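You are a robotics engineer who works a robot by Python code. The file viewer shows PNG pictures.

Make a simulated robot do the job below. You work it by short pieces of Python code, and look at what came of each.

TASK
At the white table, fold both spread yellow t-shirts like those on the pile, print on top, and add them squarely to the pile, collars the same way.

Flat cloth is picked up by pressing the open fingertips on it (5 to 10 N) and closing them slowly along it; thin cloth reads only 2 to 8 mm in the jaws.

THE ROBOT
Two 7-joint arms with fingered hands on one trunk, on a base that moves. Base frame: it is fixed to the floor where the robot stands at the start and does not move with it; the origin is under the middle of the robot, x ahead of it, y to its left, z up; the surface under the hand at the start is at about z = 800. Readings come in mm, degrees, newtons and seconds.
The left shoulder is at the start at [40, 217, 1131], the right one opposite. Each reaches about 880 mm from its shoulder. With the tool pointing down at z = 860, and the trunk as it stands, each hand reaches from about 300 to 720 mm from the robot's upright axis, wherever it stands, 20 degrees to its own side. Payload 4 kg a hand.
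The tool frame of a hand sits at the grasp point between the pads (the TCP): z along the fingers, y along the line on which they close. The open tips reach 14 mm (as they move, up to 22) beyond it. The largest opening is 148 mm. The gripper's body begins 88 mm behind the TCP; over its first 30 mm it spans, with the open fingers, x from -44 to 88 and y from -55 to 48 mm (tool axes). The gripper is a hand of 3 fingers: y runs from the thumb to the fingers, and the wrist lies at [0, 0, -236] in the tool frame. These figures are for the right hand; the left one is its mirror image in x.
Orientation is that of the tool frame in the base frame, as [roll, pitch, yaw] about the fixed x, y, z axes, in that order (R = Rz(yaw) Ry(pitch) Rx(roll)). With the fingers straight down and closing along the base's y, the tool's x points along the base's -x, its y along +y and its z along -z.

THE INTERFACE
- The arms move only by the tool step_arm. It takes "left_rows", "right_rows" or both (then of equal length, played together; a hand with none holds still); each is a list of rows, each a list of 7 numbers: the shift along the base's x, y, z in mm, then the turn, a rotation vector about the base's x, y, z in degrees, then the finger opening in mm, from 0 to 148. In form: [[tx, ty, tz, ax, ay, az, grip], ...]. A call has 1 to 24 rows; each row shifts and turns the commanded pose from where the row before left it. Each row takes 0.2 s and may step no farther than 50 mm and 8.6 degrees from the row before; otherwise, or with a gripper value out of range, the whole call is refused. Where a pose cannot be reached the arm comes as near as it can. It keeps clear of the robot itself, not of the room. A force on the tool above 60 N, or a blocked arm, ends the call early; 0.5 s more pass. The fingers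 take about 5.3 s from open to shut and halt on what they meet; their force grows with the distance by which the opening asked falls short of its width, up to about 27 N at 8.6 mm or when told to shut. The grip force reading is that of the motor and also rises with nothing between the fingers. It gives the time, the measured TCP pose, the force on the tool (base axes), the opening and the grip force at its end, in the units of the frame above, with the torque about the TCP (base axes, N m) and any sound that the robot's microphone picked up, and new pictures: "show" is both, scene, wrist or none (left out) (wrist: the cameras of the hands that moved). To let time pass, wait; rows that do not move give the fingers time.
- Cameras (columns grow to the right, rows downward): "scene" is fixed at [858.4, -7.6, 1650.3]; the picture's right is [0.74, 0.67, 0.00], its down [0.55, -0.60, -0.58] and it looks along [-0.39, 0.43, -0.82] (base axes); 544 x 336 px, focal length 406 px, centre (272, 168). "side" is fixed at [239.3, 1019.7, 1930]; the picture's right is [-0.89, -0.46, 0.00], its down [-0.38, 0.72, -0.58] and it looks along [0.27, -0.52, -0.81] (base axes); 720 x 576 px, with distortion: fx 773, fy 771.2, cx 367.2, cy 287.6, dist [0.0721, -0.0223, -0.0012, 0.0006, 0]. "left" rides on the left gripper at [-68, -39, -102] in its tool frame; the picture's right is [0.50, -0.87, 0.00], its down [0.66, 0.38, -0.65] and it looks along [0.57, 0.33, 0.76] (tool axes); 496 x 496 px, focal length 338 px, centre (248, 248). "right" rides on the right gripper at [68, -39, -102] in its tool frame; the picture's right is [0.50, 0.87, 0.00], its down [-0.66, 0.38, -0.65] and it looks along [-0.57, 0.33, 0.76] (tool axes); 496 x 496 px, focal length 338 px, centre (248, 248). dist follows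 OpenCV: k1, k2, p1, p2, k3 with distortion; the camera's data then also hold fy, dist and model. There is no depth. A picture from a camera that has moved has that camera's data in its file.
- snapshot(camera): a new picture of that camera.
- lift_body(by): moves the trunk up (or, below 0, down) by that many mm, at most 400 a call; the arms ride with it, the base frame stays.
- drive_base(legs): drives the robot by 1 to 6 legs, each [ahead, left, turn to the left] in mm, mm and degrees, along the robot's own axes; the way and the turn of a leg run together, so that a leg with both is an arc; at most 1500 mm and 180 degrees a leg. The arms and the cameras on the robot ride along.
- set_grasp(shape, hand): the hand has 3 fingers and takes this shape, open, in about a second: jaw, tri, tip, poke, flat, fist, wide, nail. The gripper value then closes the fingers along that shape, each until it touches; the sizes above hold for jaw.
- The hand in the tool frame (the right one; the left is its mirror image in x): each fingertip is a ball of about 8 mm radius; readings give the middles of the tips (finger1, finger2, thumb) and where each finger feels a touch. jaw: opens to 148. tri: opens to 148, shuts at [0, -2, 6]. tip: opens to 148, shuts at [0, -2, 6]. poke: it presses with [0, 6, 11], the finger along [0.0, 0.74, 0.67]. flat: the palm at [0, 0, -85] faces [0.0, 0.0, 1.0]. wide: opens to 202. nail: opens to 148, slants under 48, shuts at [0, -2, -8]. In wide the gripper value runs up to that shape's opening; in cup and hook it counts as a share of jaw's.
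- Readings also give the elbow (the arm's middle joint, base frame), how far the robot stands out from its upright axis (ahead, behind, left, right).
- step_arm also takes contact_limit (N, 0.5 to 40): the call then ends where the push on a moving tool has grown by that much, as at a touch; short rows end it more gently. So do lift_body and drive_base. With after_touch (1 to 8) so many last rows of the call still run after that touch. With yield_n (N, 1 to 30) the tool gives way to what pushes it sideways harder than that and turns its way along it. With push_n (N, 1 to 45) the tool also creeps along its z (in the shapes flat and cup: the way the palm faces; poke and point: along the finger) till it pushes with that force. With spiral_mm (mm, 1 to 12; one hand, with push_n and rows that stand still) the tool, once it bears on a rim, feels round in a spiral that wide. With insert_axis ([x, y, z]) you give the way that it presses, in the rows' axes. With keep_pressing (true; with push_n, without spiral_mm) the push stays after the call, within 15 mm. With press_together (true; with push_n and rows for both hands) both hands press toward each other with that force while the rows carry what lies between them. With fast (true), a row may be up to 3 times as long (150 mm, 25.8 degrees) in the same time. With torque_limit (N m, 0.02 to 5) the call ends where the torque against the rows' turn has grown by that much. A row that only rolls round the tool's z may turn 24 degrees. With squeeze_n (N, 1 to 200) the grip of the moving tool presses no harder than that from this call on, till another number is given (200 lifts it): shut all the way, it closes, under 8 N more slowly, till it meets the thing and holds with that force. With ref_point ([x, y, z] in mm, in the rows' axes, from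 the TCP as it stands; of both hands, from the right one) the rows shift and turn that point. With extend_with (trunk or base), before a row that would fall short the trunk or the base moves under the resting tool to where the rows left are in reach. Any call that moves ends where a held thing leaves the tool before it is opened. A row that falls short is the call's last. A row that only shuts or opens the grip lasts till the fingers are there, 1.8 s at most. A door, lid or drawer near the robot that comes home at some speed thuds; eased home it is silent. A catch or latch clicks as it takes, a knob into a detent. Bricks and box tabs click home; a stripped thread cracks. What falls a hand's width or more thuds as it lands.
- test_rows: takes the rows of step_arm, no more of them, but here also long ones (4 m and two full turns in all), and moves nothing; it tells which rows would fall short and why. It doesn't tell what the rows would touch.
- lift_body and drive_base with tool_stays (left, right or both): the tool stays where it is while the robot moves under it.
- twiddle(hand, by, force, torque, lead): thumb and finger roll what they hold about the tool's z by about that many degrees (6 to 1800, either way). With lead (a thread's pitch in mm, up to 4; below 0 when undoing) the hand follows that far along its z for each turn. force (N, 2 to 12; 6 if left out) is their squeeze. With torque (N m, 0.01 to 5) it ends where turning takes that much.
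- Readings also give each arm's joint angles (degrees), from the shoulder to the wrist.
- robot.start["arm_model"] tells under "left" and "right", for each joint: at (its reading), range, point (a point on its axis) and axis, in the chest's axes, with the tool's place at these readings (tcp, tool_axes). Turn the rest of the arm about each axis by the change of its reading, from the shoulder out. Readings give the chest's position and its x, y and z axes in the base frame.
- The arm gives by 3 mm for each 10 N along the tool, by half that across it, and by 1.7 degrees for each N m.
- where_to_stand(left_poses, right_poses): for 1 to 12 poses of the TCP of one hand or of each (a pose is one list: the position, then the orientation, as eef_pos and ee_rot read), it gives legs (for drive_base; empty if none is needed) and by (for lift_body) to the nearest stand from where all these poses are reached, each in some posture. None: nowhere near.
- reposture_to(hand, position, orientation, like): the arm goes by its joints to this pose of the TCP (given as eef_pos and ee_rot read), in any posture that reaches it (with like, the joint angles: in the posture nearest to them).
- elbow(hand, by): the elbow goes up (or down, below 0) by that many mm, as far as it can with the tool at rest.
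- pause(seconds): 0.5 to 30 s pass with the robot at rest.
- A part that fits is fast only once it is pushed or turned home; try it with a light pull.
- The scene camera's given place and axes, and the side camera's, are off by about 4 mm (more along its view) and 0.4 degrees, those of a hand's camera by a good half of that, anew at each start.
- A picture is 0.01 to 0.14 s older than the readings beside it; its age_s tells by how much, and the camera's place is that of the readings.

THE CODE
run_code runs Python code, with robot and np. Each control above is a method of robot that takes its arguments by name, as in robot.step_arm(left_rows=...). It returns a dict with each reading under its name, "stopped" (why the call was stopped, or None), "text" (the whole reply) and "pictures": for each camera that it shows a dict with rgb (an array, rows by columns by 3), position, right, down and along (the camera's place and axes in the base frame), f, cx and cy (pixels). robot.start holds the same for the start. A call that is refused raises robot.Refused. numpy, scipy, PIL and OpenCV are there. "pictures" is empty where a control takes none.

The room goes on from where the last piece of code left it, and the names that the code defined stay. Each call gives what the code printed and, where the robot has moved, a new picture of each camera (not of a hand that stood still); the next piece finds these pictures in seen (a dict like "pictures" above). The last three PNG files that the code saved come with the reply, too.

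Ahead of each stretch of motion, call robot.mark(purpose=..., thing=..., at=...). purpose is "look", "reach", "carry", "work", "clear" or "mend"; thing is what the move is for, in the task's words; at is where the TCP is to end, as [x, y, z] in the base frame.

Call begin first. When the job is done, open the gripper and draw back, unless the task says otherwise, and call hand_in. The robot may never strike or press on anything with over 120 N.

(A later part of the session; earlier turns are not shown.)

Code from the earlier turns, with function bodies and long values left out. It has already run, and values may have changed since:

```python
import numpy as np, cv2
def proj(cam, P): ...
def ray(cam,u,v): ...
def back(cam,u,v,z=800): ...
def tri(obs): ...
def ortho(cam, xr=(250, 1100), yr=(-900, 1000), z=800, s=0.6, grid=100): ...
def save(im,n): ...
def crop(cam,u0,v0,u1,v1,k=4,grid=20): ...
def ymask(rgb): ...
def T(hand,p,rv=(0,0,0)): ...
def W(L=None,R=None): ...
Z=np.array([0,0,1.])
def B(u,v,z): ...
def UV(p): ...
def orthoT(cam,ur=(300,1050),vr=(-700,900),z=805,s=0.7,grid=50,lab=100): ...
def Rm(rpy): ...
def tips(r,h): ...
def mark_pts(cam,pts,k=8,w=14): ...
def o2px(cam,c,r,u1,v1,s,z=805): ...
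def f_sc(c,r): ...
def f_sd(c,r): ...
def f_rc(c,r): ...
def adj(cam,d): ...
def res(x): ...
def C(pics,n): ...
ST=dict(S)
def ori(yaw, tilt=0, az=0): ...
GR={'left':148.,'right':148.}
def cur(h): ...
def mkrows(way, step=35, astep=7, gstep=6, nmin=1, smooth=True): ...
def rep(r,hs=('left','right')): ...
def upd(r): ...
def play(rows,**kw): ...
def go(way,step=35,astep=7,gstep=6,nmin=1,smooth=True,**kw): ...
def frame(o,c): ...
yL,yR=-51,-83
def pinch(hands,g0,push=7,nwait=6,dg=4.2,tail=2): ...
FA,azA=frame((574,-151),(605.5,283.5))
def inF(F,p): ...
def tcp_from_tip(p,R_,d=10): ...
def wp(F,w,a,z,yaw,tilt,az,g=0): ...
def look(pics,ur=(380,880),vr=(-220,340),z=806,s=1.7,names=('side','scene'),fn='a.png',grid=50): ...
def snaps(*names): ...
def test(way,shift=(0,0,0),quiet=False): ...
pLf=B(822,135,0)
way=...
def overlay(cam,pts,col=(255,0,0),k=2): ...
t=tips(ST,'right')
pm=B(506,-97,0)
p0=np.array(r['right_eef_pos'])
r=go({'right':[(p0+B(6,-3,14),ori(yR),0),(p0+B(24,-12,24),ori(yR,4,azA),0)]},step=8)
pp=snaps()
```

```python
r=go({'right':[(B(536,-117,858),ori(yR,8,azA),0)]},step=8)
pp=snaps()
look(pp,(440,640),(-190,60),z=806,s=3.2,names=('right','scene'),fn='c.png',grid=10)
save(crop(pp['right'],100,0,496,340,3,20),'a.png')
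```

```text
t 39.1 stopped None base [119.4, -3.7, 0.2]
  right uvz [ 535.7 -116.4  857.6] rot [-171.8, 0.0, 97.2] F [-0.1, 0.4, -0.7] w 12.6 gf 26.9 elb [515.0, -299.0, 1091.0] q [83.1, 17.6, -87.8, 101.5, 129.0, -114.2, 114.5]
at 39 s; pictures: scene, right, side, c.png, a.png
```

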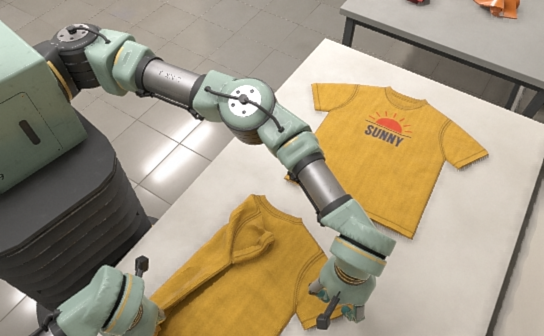

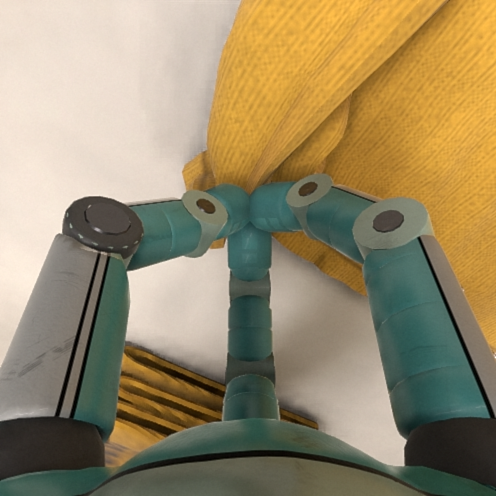

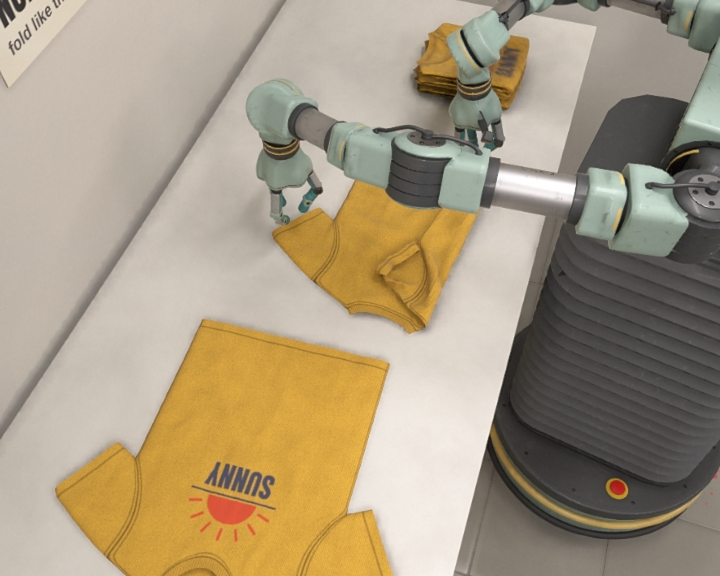

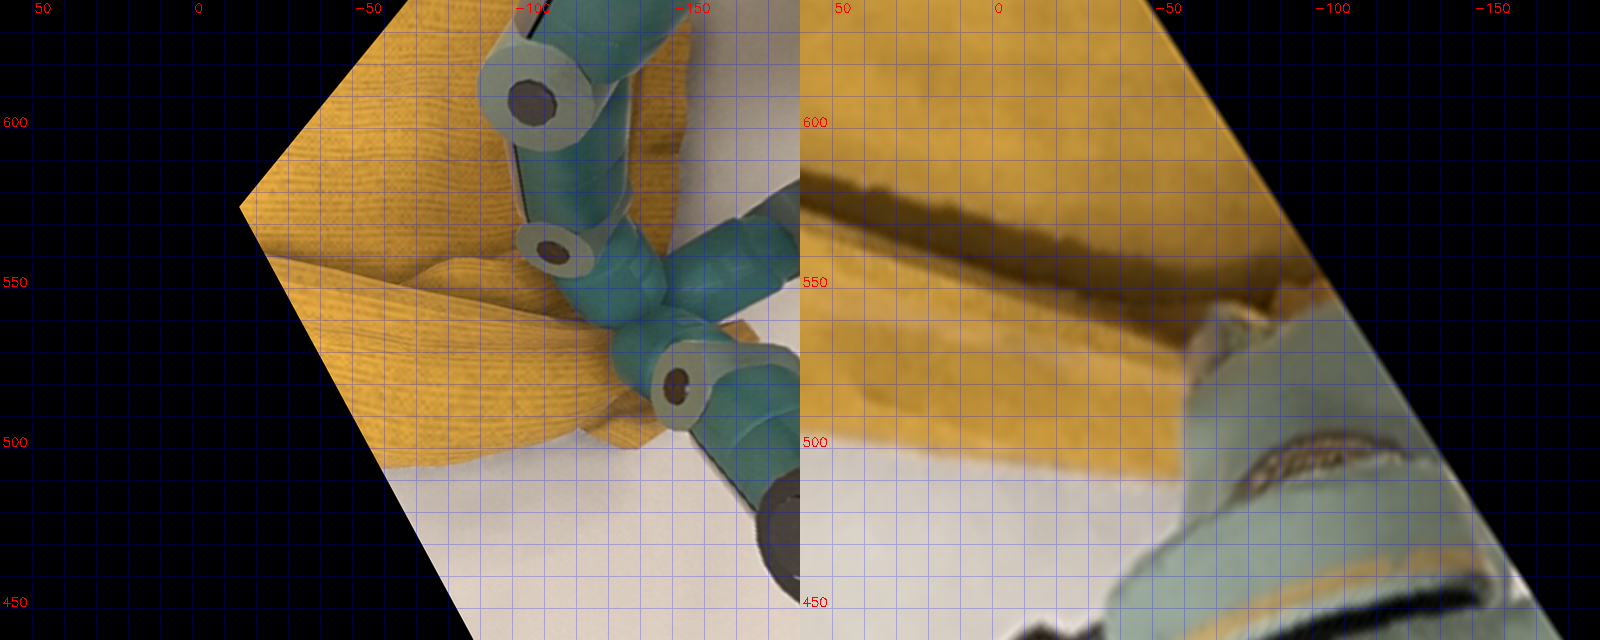

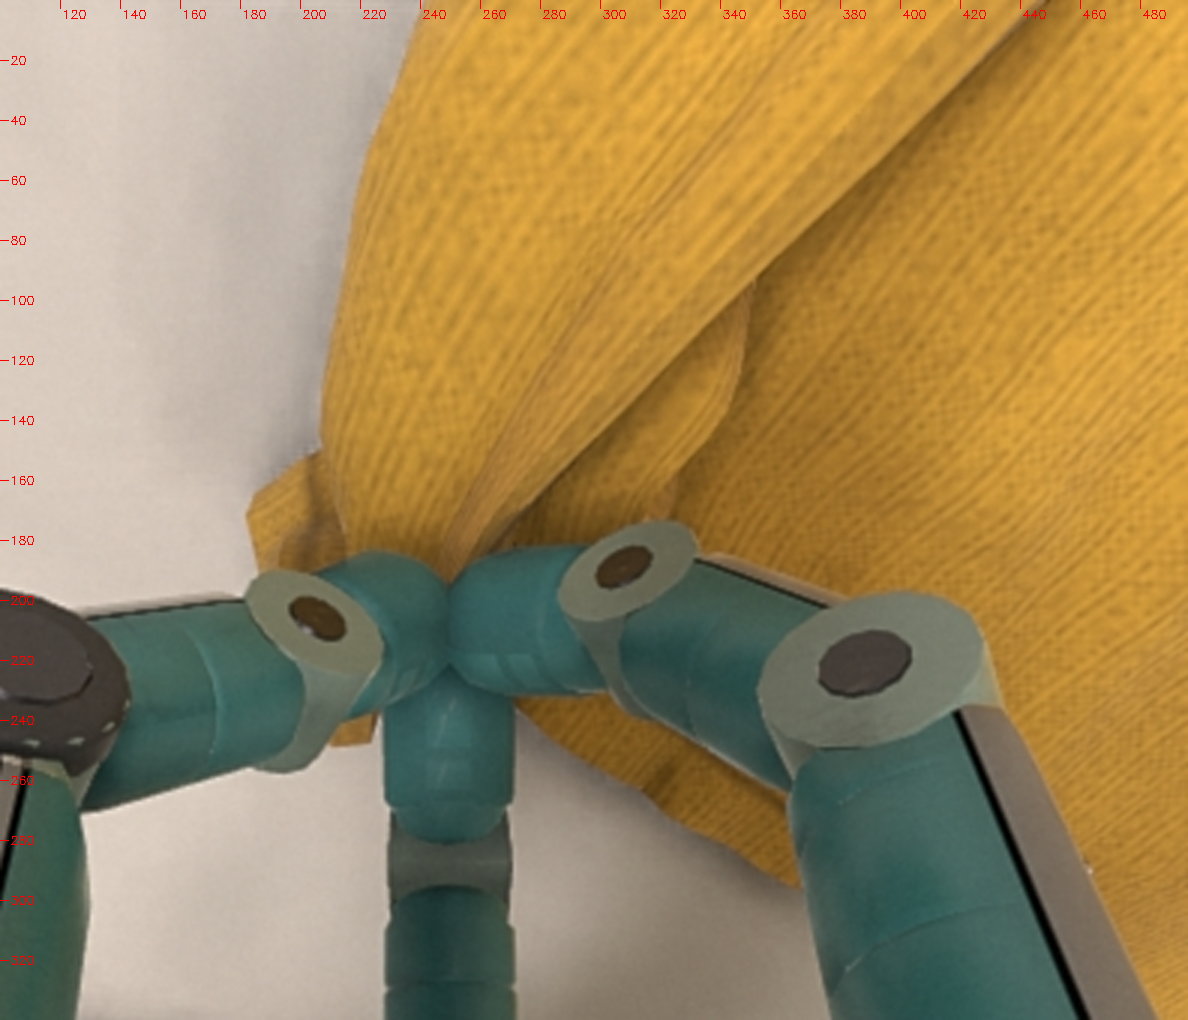

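```python
r=go({'right':[(B(541,-124,840),ori(yR,8,azA),0),(B(543,-127,825),ori(yR,8,azA),0)]},step=8)
r=go({'right':[(B(546,-127,825),ori(yR,8,azA),16),(B(560,-128,838),ori(yR,8,azA),24),(B(600,-130,868),ori(yR,10,azA),24)]},step=12,gstep=4)
pp=snaps()
look(pp,(440,640),(-190,60),z=808,s=3.2,names=('right','scene'),fn='c.png',grid=10)
```

```text
t 40.7 stopped None base [119.4, -3.7, 0.2]
  right uvz [ 543.7 -126.9  824.9] rot [-172.1, -0.2, 97.2] F [-0.7, 1.1, 0.0] w 12.6 gf 26.7 elb [508.0, -305.0, 1060.0] q [78.1, 18.6, -86.5, 99.6, 124.0, -114.5, 111.4]
t 43.4 stopped None base [119.4, -3.7, 0.2]
  right uvz [ 599.3 -130.3  868.3] rot [-170.0, -0.5, 96.7] F [-0.8, 1.0, -0.6] w 23.5 gf 0.0 elb [519.0, -279.0, 1097.0] q [84.0, 14.4, -85.6, 83.8, 132.9, -118.6, 103.0]
at 43 s; pictures: scene, right, side, c.png
```

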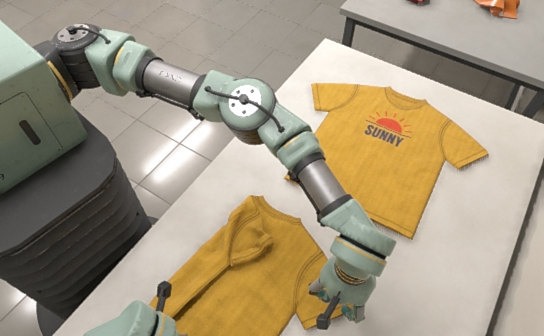

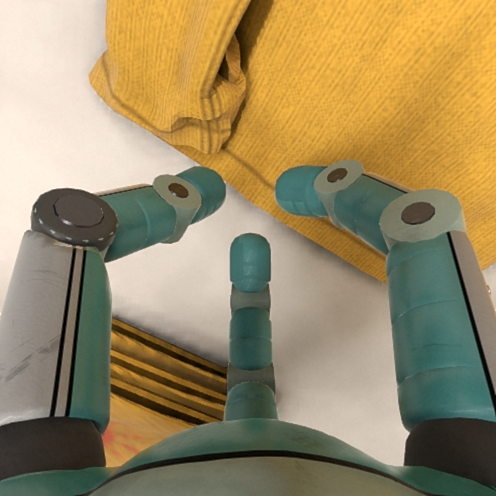

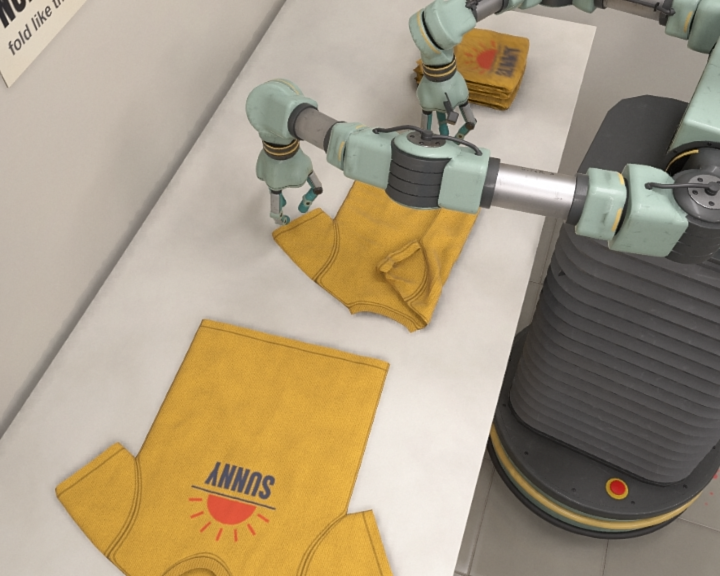

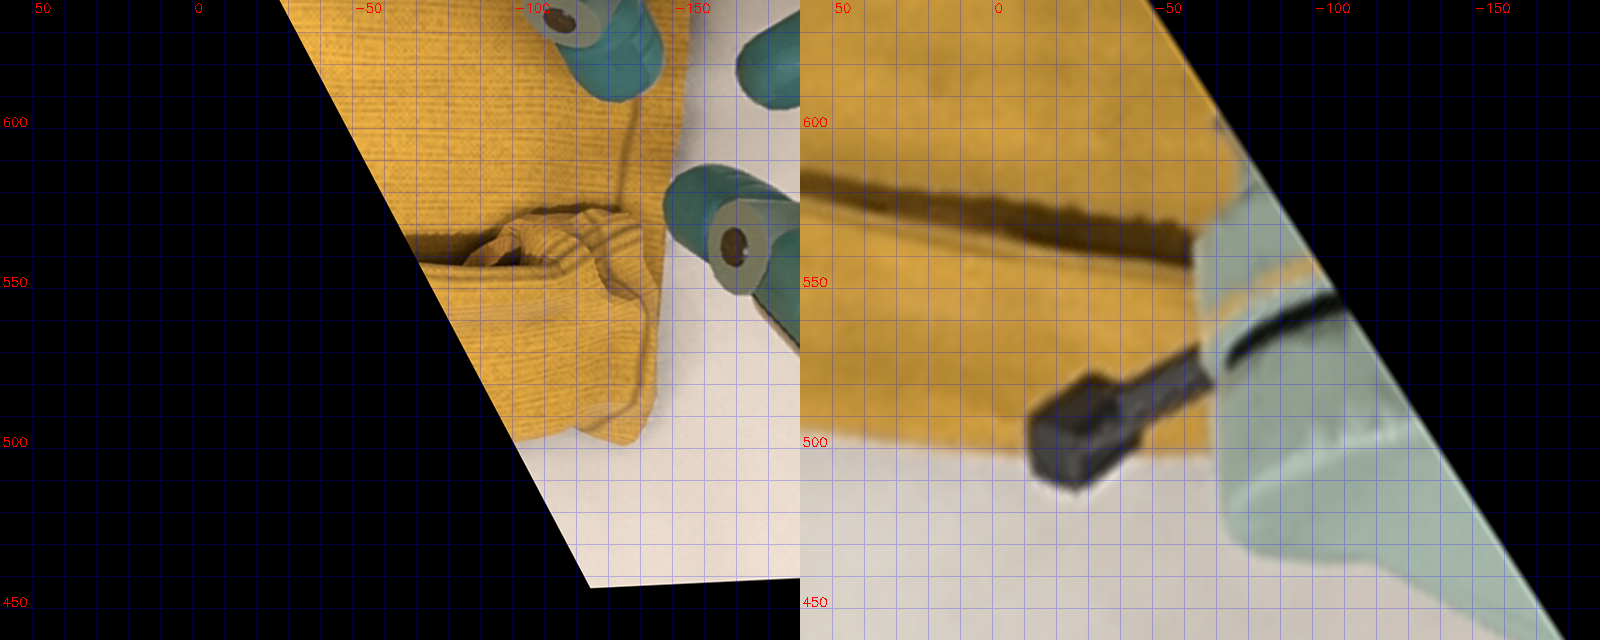

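```python
yR=-25
pRf=FA(165.5-8,22,0); pLf=B(836.7,138.8,0); print(UV(pRf))
way={'right':[(pRf+858*Z,ori(yR),22)],'left':[(pLf+856*Z,ori(yL,2,185),22)]}
full={'right':way['right']+[(pRf+811*Z,ori(yR),22),wp(FA,100,22,860,yR,20,185),wp(FA,45,22,822,yR,35,185)],
      'left':way['left']+[(pLf+811*Z,ori(yL,2,185),22),wp(FA,100,318,950,yL,20,185),wp(FA,-50,318,835,yL,40,185)]}
assert test(full)
robot.mark(purpose='reach',thing='print-down yellow t-shirt: far sleeve and far hem corner',at=(pRf+815*Z).tolist())
r=go(way,step=22,astep=6)
pp=snaps()
save(np.hstack([orthoT(C(pp,'right'),(660,820),(-220,-60),804,4,10,50),orthoT(pp['left'],(750,910),(50,210),804,4,10,50)]),'a.png')
```

```text
[ 732.67848938 -140.44599559    0.        ]
left hand would fall short: row 4 (row 4: joint 4, 5 at its end (1 is at the shoulder); short by 61.0 mm and 6.0 degrees; the last pose is in reach with the trunk moved by 100.0 mm; with extend_with the robot looks for a place from which the rows are in reach)
Traceback (most recent call last):
  File "code31", line 7, in <module>
    assert test(full)
           ~~~~^^^^^^
AssertionError
at 43 s; pictures: scene, side
```

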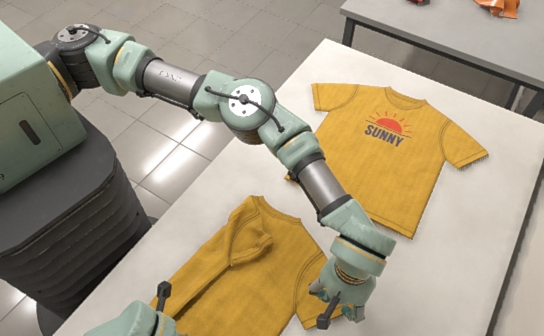

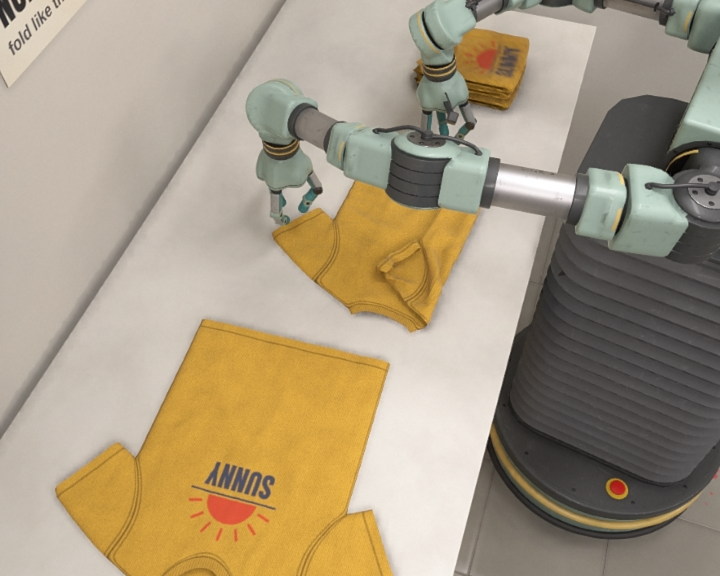

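```python
for tl in (25,20,15,10):
    full['left'][-1]=wp(FA,-55,318,835,yL,tl,185)
    ok=test(full); print(tl,ok)
    if ok: break
assert ok
robot.mark(purpose='reach',thing='print-down yellow t-shirt: far sleeve and far hem corner',at=(pRf+815*Z).tolist())
r=go(way,step=22,astep=6)
pp=snaps()
save(np.hstack([orthoT(C(pp,'right'),(660,820),(-220,-60),804,4,10,50),orthoT(pp['left'],(750,910),(50,210),804,4,10,50)]),'a.png')
```

```text
left hand would fall short: row 4 (row 4: joint 4 at its end (1 is at the shoulder); short by 23.0 mm and 1.0 degrees; the last pose is in reach with the trunk moved by 50.0 mm; with extend_with the robot looks for a place from which the rows are in reach)
25 False
every row is in reach
20 True
t 46.8 stopped None base [119.4, -3.7, 0.2]
  right uvz [ 733.5 -140.3  857.8] rot [-180.0, 0.1, 155.1] F [-0.1, 0.3, -0.1] w 22.1 gf 0.0 elb [519.0, -191.0, 1066.0] q [77.6, 0.1, -65.2, 48.1, 106.2, -122.8, 20.4]
  left uvz [835.5 139.7 855.9] rot [178.3, 1.4, 128.9] F [0.4, -0.3, -0.5] w 20.6 gf 0.1 elb [514.0, 313.0, 1139.0] q [92.9, 19.7, -113.2, 36.7, -98.2, 91.6, -153.5]
at 47 s; pictures: scene, right, left, side, a.png
```

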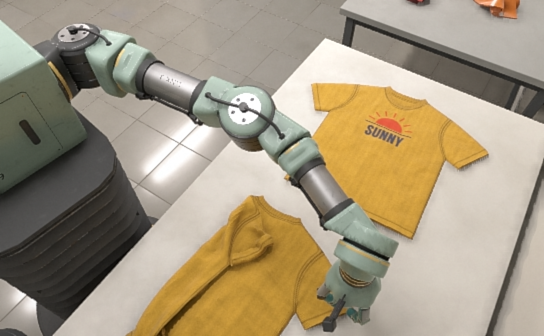

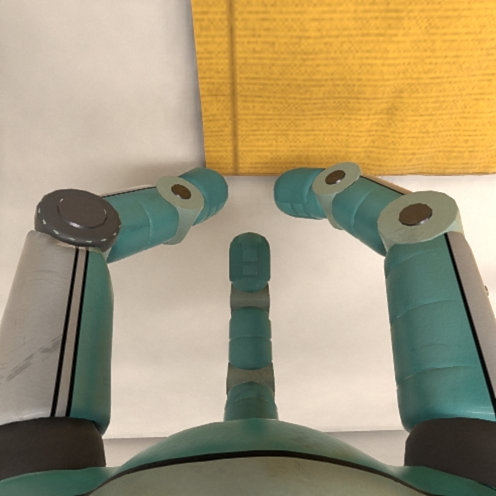

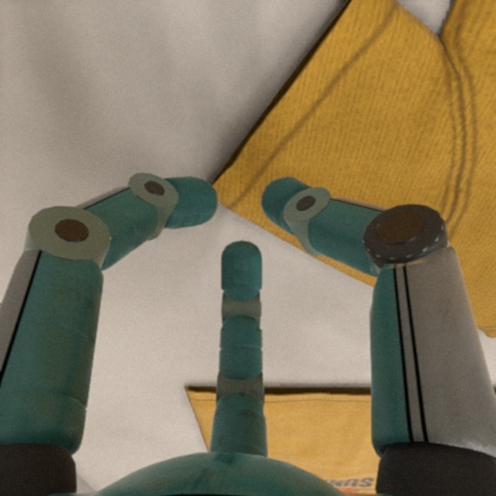

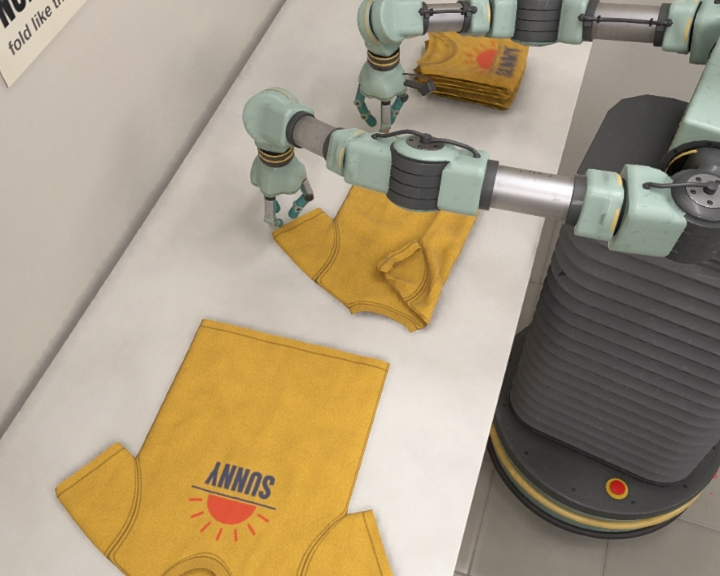

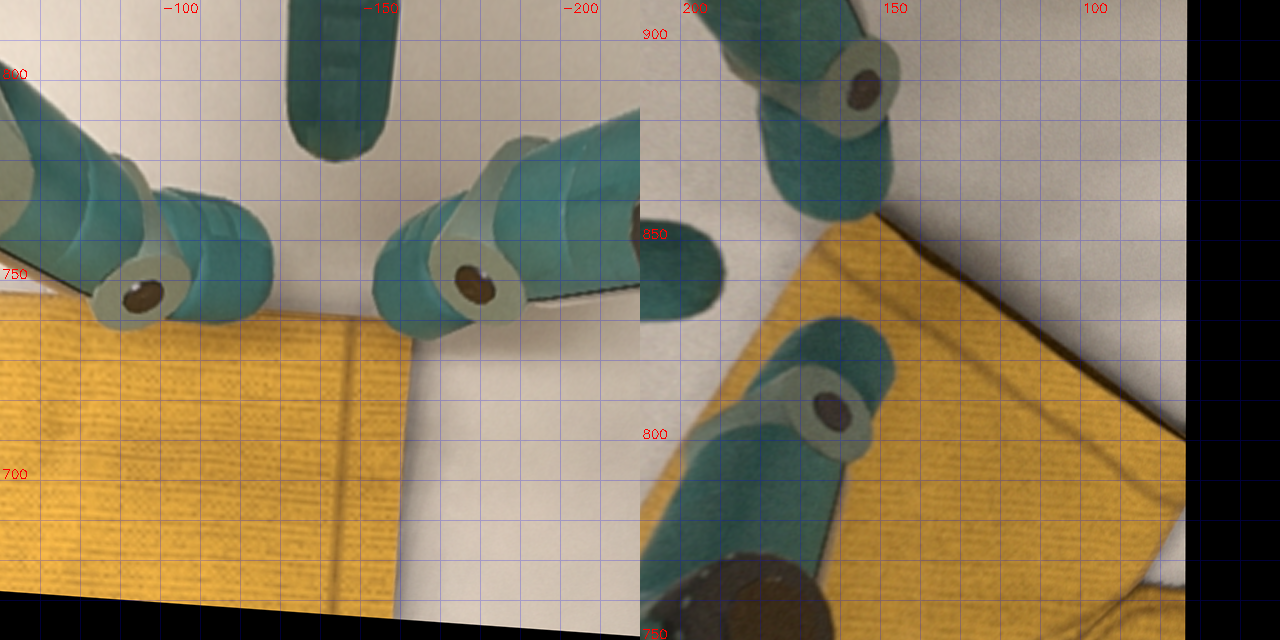

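```python
pLf=B(838.5,141.5,0)
r=go({'right':[(pRf+820*Z,ori(yR),22)],'left':[(pLf+820*Z,ori(yL,2,185),22)]},step=12)
r=pinch(['left','right'],22,push=7,nwait=5,dg=4.4); print(r['left_fingertips'],r['right_fingertips'])
print(inF(FA,r['left_eef_pos']),inF(FA,r['right_eef_pos']))
aL=float(inF(FA,r['left_eef_pos'])[1]); aR=22
robot.mark(purpose='work',thing='print-down yellow t-shirt: fold the far side in',at=FA(-50,aL,840).tolist())
r=go({'left':[wp(FA,238,aL,822,yL,2,185),wp(FA,230,aL,845,yL,4,185)],'right':[wp(FA,155,aR,813,yR,1,185),wp(FA,151,aR,824,yR,4,185)]},step=10)
```

```text
t 48.3 stopped None base [119.4, -3.7, 0.2]
  right uvz [ 732.5 -140.8  820.6] rot [-179.9, 0.1, 155.1] F [-0.3, 0.2, -0.2] w 22.1 gf 0.2 elb [515.0, -188.0, 1046.0] q [74.3, -0.3, -65.4, 46.7, 101.0, -117.9, 16.5]
  left uvz [839.2 141.8 819.2] rot [178.3, 1.0, 129.3] F [0.6, 0.1, 0.1] w 20.6 gf 0.1 elb [518.0, 295.0, 1110.0] q [88.3, 16.8, -112.7, 29.4, -97.5, 89.6, -156.2]
t 52.1 stopped None base [119.4, -3.7, 0.2]
  left uvz [838.9 140.4 812.8] rot [178.3, 1.1, 129.3] F [-0.6, 0.2, 6.0] w 13.4 gf 27.4 elb [519.0, 287.0, 1103.0] q [87.0, 15.5, -112.5, 26.2, -97.2, 89.6, -157.8]
  right uvz [ 732.3 -140.3  813.2] rot [-180.0, 0.2, 155.1] F [-0.6, -0.4, 6.5] w 11.2 gf 27.1 elb [514.0, -184.0, 1042.0] q [73.7, -0.9, -65.4, 45.1, 99.5, -116.4, 14.8]
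[[-6.4, 3.8, 3.6], [6.1, 3.1, 2.0], [0.0, -8.5, 2.0]] [[5.0, 3.8, 1.8], [-3.1, 2.9, 2.4], [0.8, -7.9, 1.8]]
[243.17318105 309.76985035 812.8       ] [157.10202381  22.13340292 813.2       ]
STOPPED time_s: 53.6
left_eef_pos: [790.1, 272.3, 851.0]
left_ee_rot: [176.8, 2.1, 128.9]
left_contact_force: [0.6, 0.1, -0.2]
left_wrist_torque: [-0.01, 0.07, 0.01]
left_width: 13.3
left_grasp_force: 26.6
left_shape: jaw
left_fingertips: [[-6.4, 3.8, 3.6], [4.3, 4.4, 2.0], [0.0, -8.5, 2.0]]
left_joint angles: [94.1, 24.6, -113.0, 48.8, -100.2, 86.9, -144.4]
left_elbow: [504.0, 343.0, 1146.0]
right_eef_pos: [737.6, -21.8, 830.1]
right_ee_rot: [177.9, 3.3, 154.9]
right_contact_force: [0.2, 0.0, -0.4]
right_wrist_torque: [0.03, 0.03, -0.02]
right_width: 0.0
right_grasp_force: 0.1
right_shape: jaw
right_fingertips: [[7.5, 3.6, 6.1], [-5.7, 4.5, 7.2], [-0.2, -10.3, 5.4]]
right_joint angles: [73.0, 4.0, -66.3, 58.8, 100.8, -118.4, 23.5]
right_elbow: [514.0, -216.0, 1037.0]
left joints allow a turn about the tool's z of: [20.0, -320.0]
right joints allow a turn about the tool's z of: [150.0, -190.0]
trunk travel left (down, up): [-303.0, 203.0]
robot x, y, heading: [119.4, -3.7, 0.2]
stands out: [720.0, 280.0, 420.0, 290.0]
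chest position: [126.4, 1.0, 1131.8]
chest axes: [[1.0, -0.0014, -0.0055], [0.0014, 1.0, -0.001], [0.0055, 0.001, 1.0]]
stopped in row 5 (right hand): the held thing left the tool; the commanded pose is now the measured one
t 53.6 stopped stopped in row 5 (right hand): the held thing left the tool; the commanded pose is now the measured one base [119.4, -3.7, 0.2]
  left uvz [823.5 142.5 851. ] rot [176.8, 2.1, 128.9] F [0.6, 0.1, -0.2] w 13.3 gf 26.6 elb [504.0, 343.0, 1146.0] q [94.1, 24.6, -113.0, 48.8, -100.2, 86.9, -144.4]
  right uvz [ 724.6 -139.4  830.1] rot [177.9, 3.3, 154.9] F [0.2, 0.0, -0.4] w 0.0 gf 0.1 elb [514.0, -216.0, 1037.0] q [73.0, 4.0, -66.3, 58.8, 100.8, -118.4, 23.5]
at 54 s; pictures: scene, right, left, side
```

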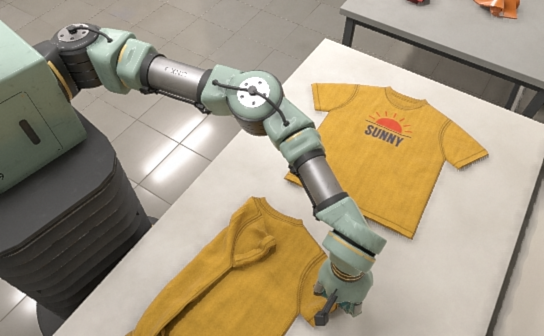

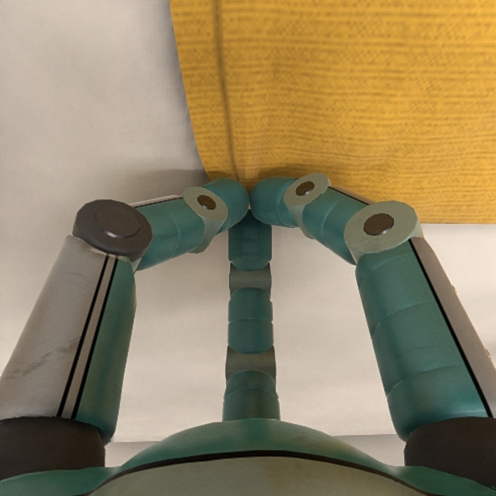

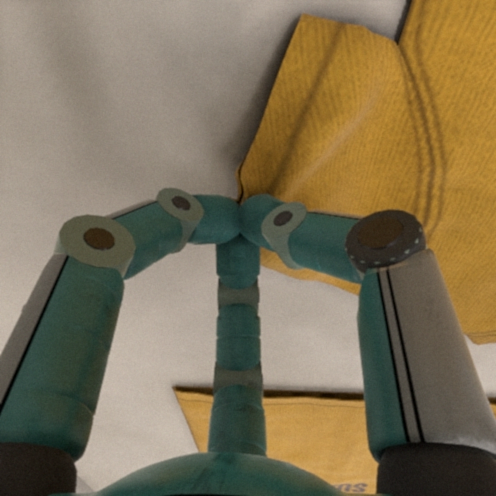

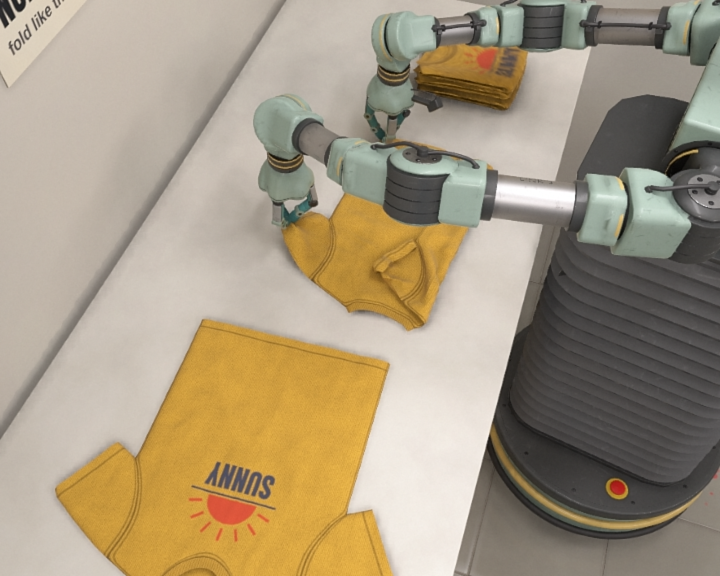

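```python
pp=snaps()
r=upd(robot.snapshot(camera='right')); print(r['text'][:200])
save(np.hstack([orthoT(C(pp,'right'),(660,820),(-220,-60),804,4,10,50),crop(pp['right'],150,100,363,313,3,0)[:640] if False else cv2.resize(crop(pp['right'],150,100,363,313,3,0),(640,640))]),'a.png')
look(pp,s=1.5,fn='b.png')
print(UV(ST['left_eef_pos']),UV(ST['right_eef_pos']),GR)
```

```text
taken
[823.47201044 142.47507858 851.        ] [ 724.62629923 -139.44793462  830.1       ] {'left': 0.0, 'right': 0.0}
at 54 s; pictures: a.png, b.png
```

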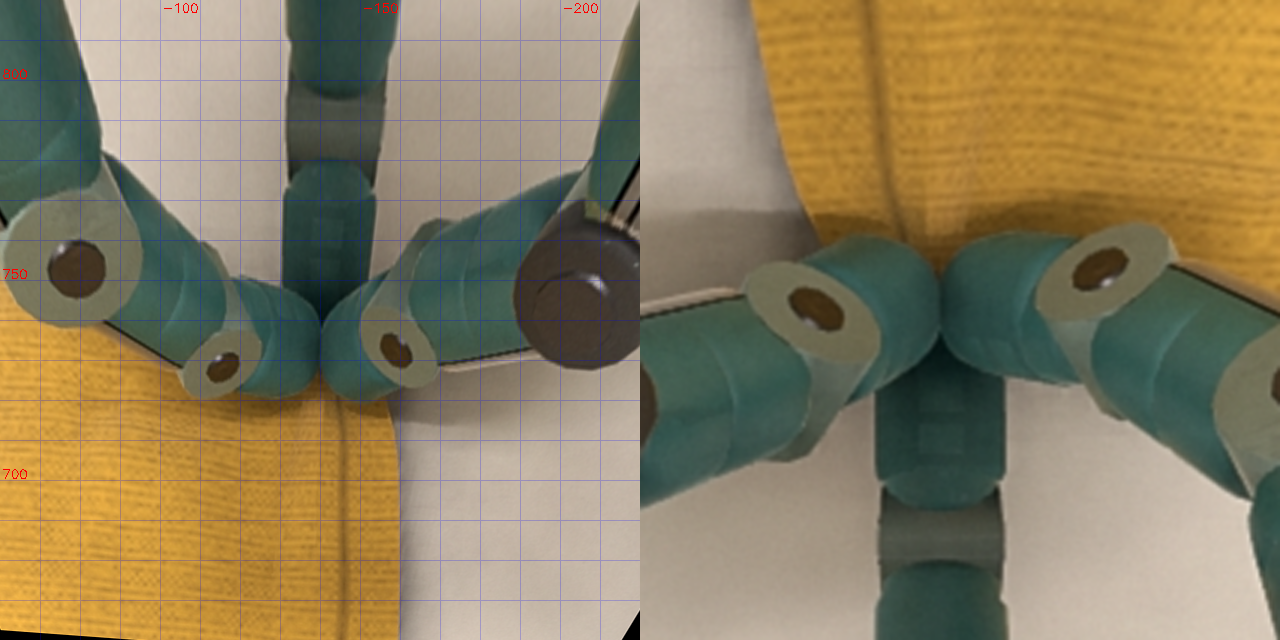

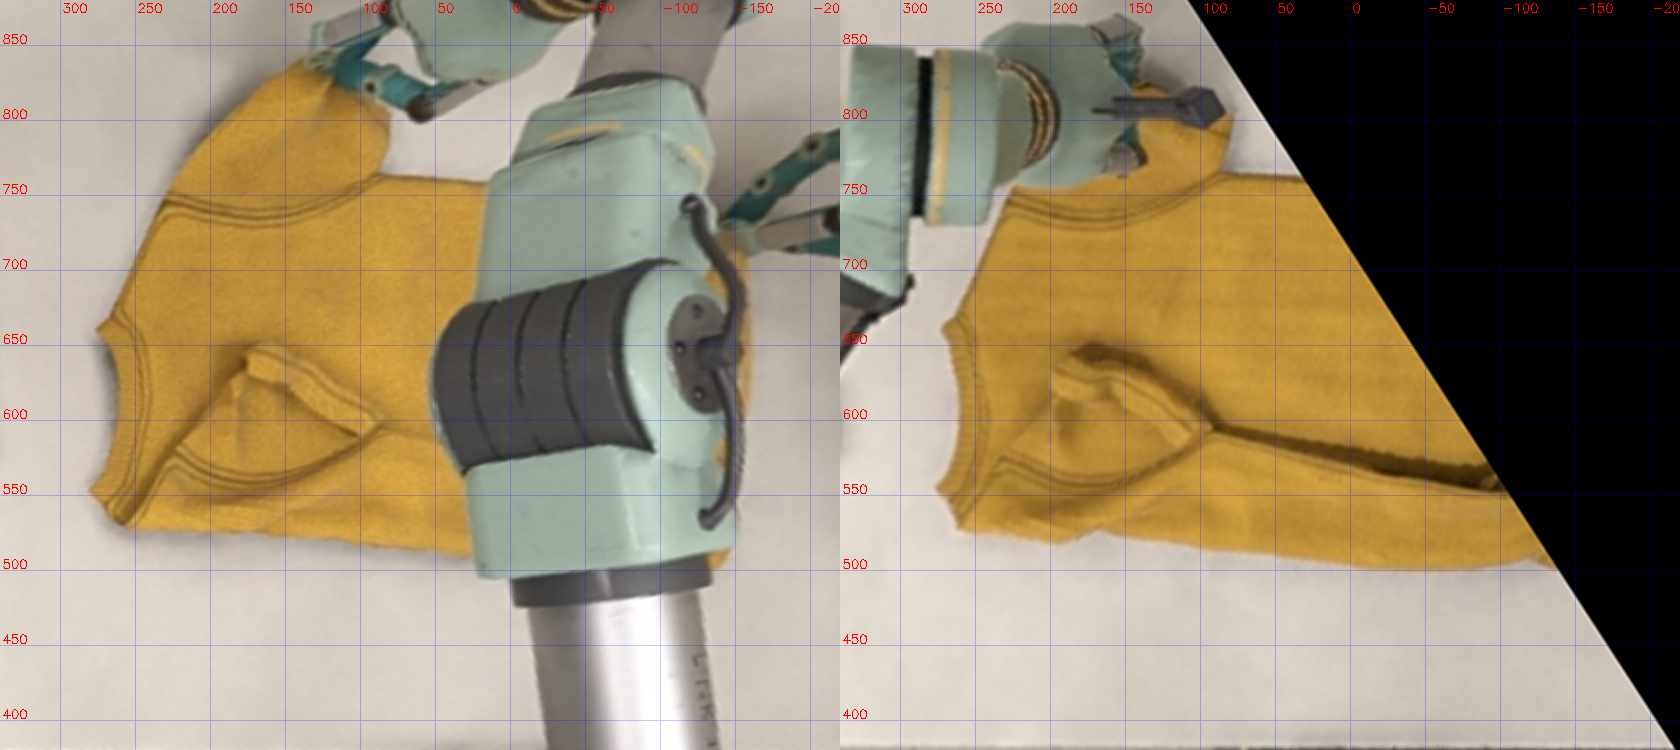

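```python
robot.mark(purpose='mend',thing='print-down yellow t-shirt: take the slipped far hem corner again',at=B(724,-132,813).tolist())
r=go({'right':[(B(724,-132,830),ori(yR),27)]},gstep=5.5)
pp=snaps('right')
t=tips(ST,'right'); t[:,2]=804
save(np.hstack([orthoT(C(pp,'right'),(660,820),(-220,-60),804,4,10,50),cv2.resize(overlay(C(pp,'right'),list(t))[200:626,290:716],(640,640))]),'a.png')
```

```text
t 55.2 stopped None base [119.4, -3.7, 0.2]
  right uvz [ 724.1 -131.5  830. ] rot [179.9, -0.1, 155.0] F [0.3, -0.7, -0.4] w 26.7 gf 0.2 elb [515.0, -193.0, 1046.0] q [74.4, 0.5, -65.9, 50.8, 103.7, -120.4, 21.1]
at 55 s; pictures: scene, right, side, a.png
```

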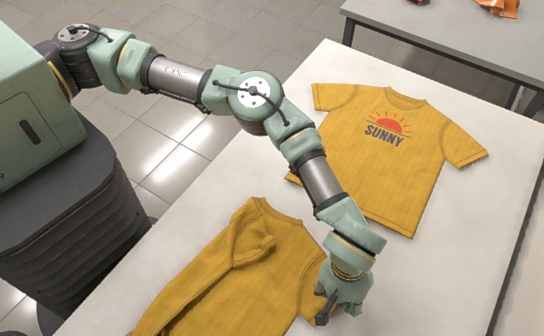

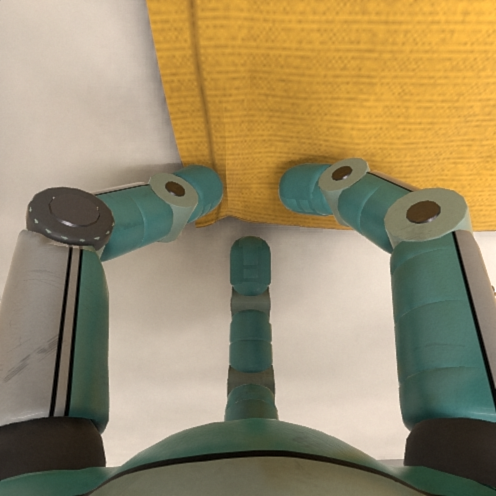

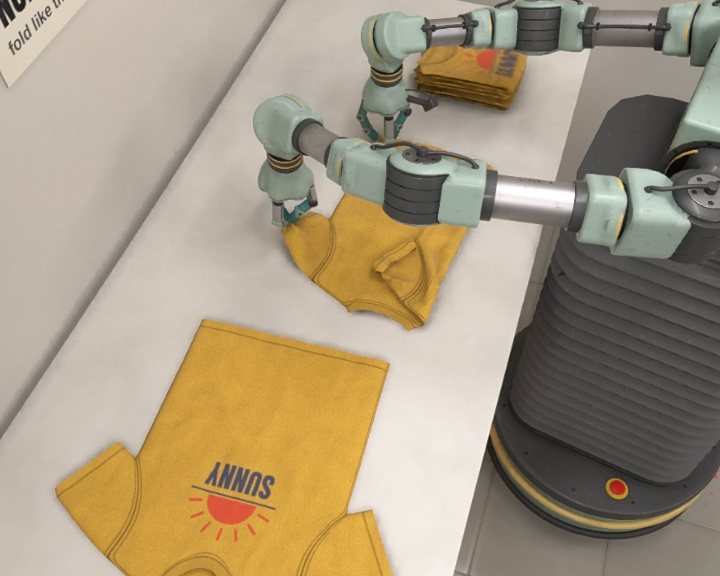

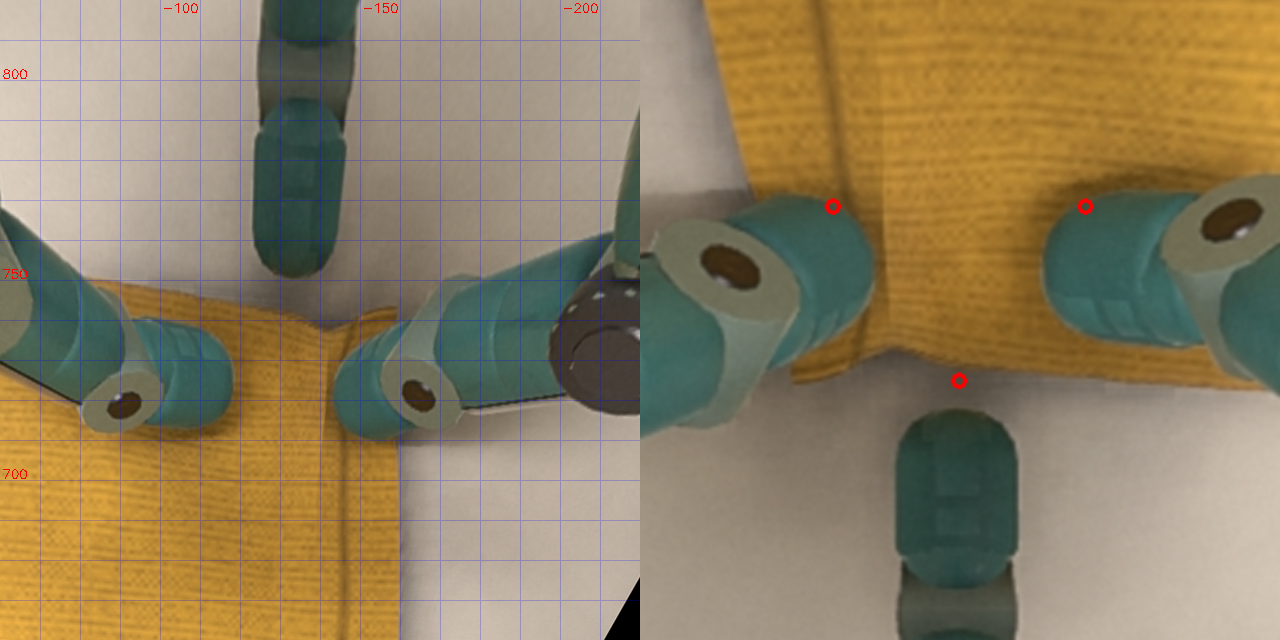

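```python
r=go({'right':[(B(723,-135,819),ori(yR),27)]},step=8)
r=pinch(['right'],27,push=7,nwait=4,dg=4.5); print(r['right_fingertips'],inF(FA,r['right_eef_pos']))
aR=float(inF(FA,r['right_eef_pos'])[1])
if r['right_width']>11.5:
    r=go({'right':[wp(FA,146,aR,813,yR,1,185),wp(FA,141,aR,826,yR,5,185)]},step=9)
pp=snaps(); look(pp,s=1.5,fn='b.png')
```

```text
t 56.2 stopped None base [119.4, -3.7, 0.2]
  right uvz [ 722.7 -135.1  818.8] rot [179.9, -0.1, 155.0] F [-0.2, 0.5, -0.2] w 27.0 gf 0.0 elb [514.0, -196.0, 1039.0] q [73.3, 1.0, -65.9, 51.2, 102.4, -119.2, 20.3]
t 59.6 stopped None base [119.4, -3.7, 0.2]
  right uvz [ 723.1 -135.3  813.5] rot [180.0, 0.1, 155.1] F [-1.1, -0.5, 6.7] w 15.6 gf 27.2 elb [513.0, -194.0, 1037.0] q [72.9, 0.7, -65.9, 50.4, 101.2, -118.3, 19.2]
[[6.9, 4.2, 1.3], [-7.9, 4.5, 1.2], [0.2, -9.3, 3.0]] [147.5399965  26.392233  813.5      ]
t 60.8 stopped None base [119.4, -3.7, 0.2]
  right uvz [ 715.3 -134.7  832.2] rot [177.7, 4.4, 155.0] F [-0.1, 0.6, -0.9] w 15.5 gf 27.0 elb [513.0, -224.0, 1034.0] q [72.6, 5.3, -67.3, 64.0, 101.5, -119.5, 27.7]
at 61 s; pictures: scene, right, side, b.png
```

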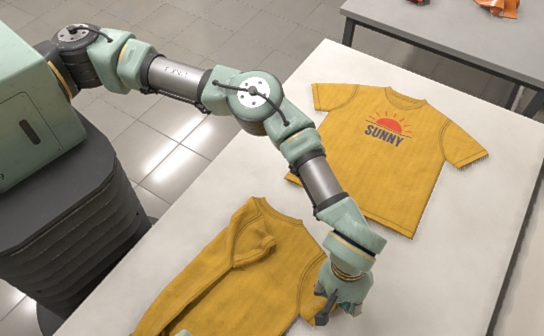

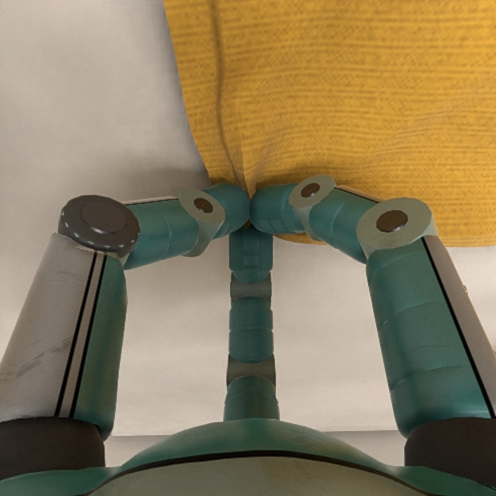

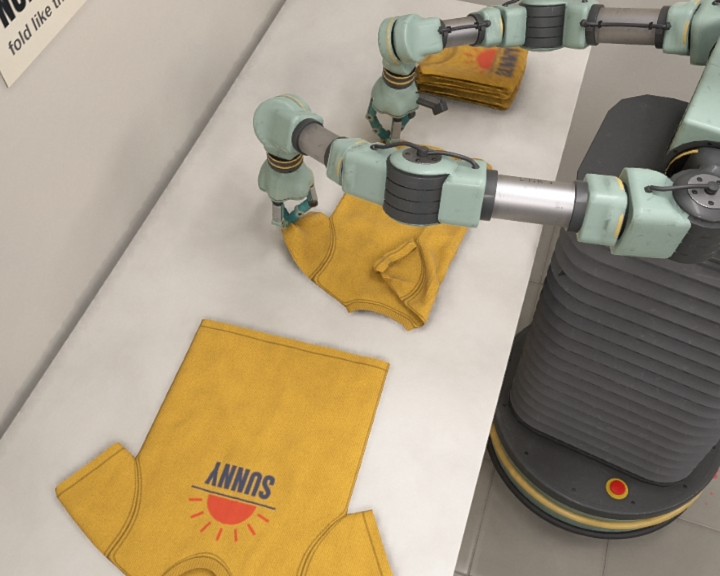

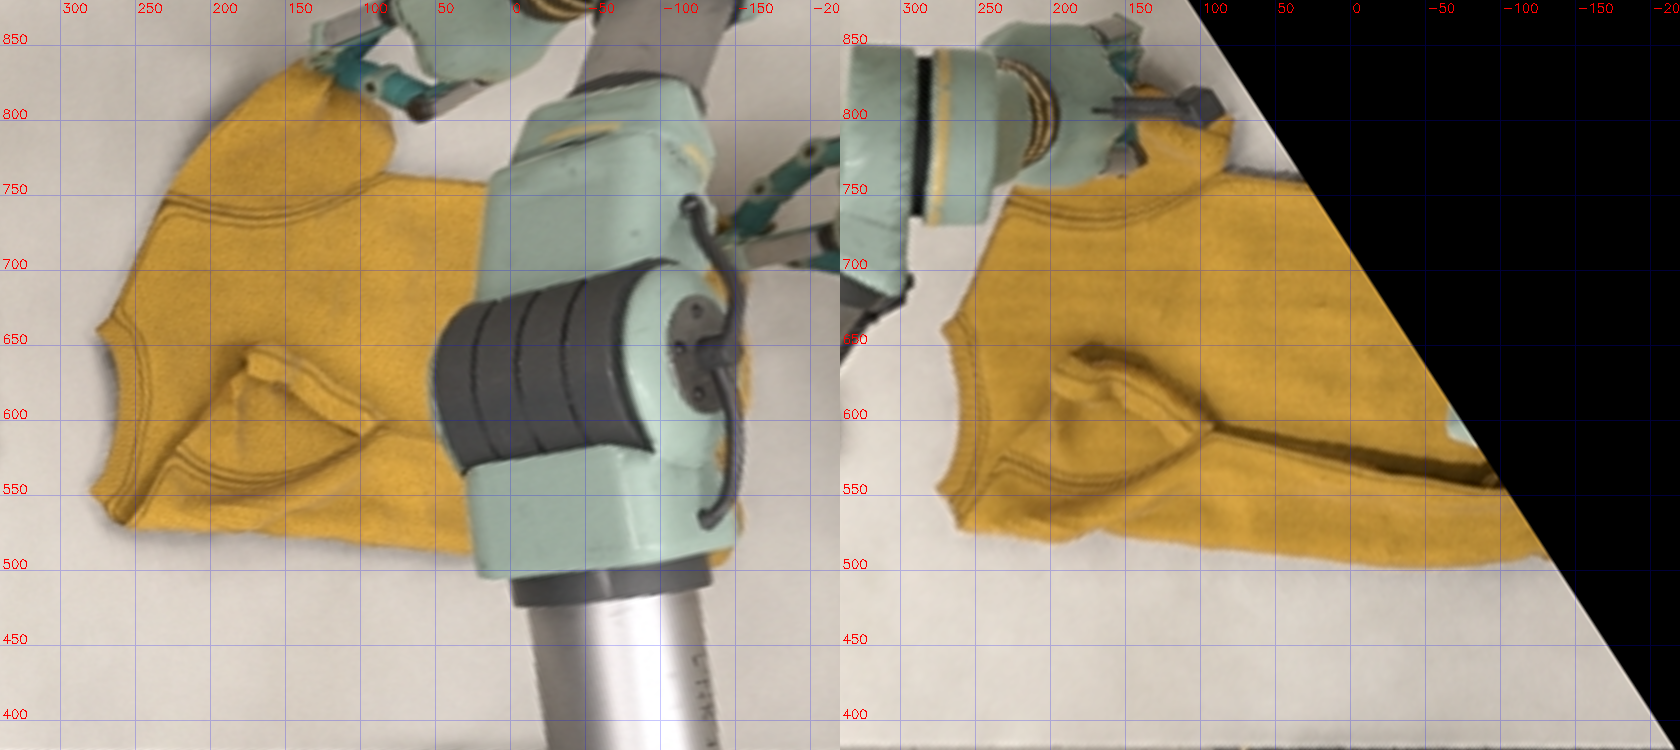

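```python
def arc(F,wh,rad,a,angs,yaw,tilts,az,sgn=1,zh=807):
    return [wp(F,wh+sgn*r_*np.cos(np.radians(t)),a,zh+r_*np.sin(np.radians(t)),yaw,tl,az) for t,tl,r_ in zip(angs,tilts,np.broadcast_to(rad,len(angs)))]
L=arc(FA,102,[134,132,132,132,133],aL,[45,75,105,135,158],yL,[8,14,20,22,19],185)
R=arc(FA,102.6,[43,42,42,42,42],aR,[48,75,102,128,148],yR,[10,17,24,30,33],185)
assert test({'left':L,'right':R})
robot.mark(purpose='work',thing='print-down yellow t-shirt: fold the far side in',at=FA(-30,aL,840).tolist())
r=go({'left':L,'right':R},step=18,astep=3)
pp=snaps(); look(pp,s=1.5,fn='b.png')
```

```text
every row is in reach
t 65.9 stopped None base [119.4, -3.7, 0.2]
  left uvz [573.2 159.6 865.9] rot [163.9, 10.6, 127.6] F [0.6, 0.6, -0.5] w 12.2 gf 27.2 elb [391.0, 498.0, 1178.0] q [104.6, 54.4, -118.6, 137.2, -142.0, 86.2, -78.1]
  right uvz [ 637.3 -129.7  837.6] rot [161.7, 28.0, 150.5] F [-0.2, 0.1, -1.3] w 15.1 gf 27.1 elb [482.0, -312.0, 985.0] q [64.2, 19.5, -76.3, 113.3, 76.5, -119.8, 58.0]
at 66 s; pictures: scene, right, left, side, b.png
```

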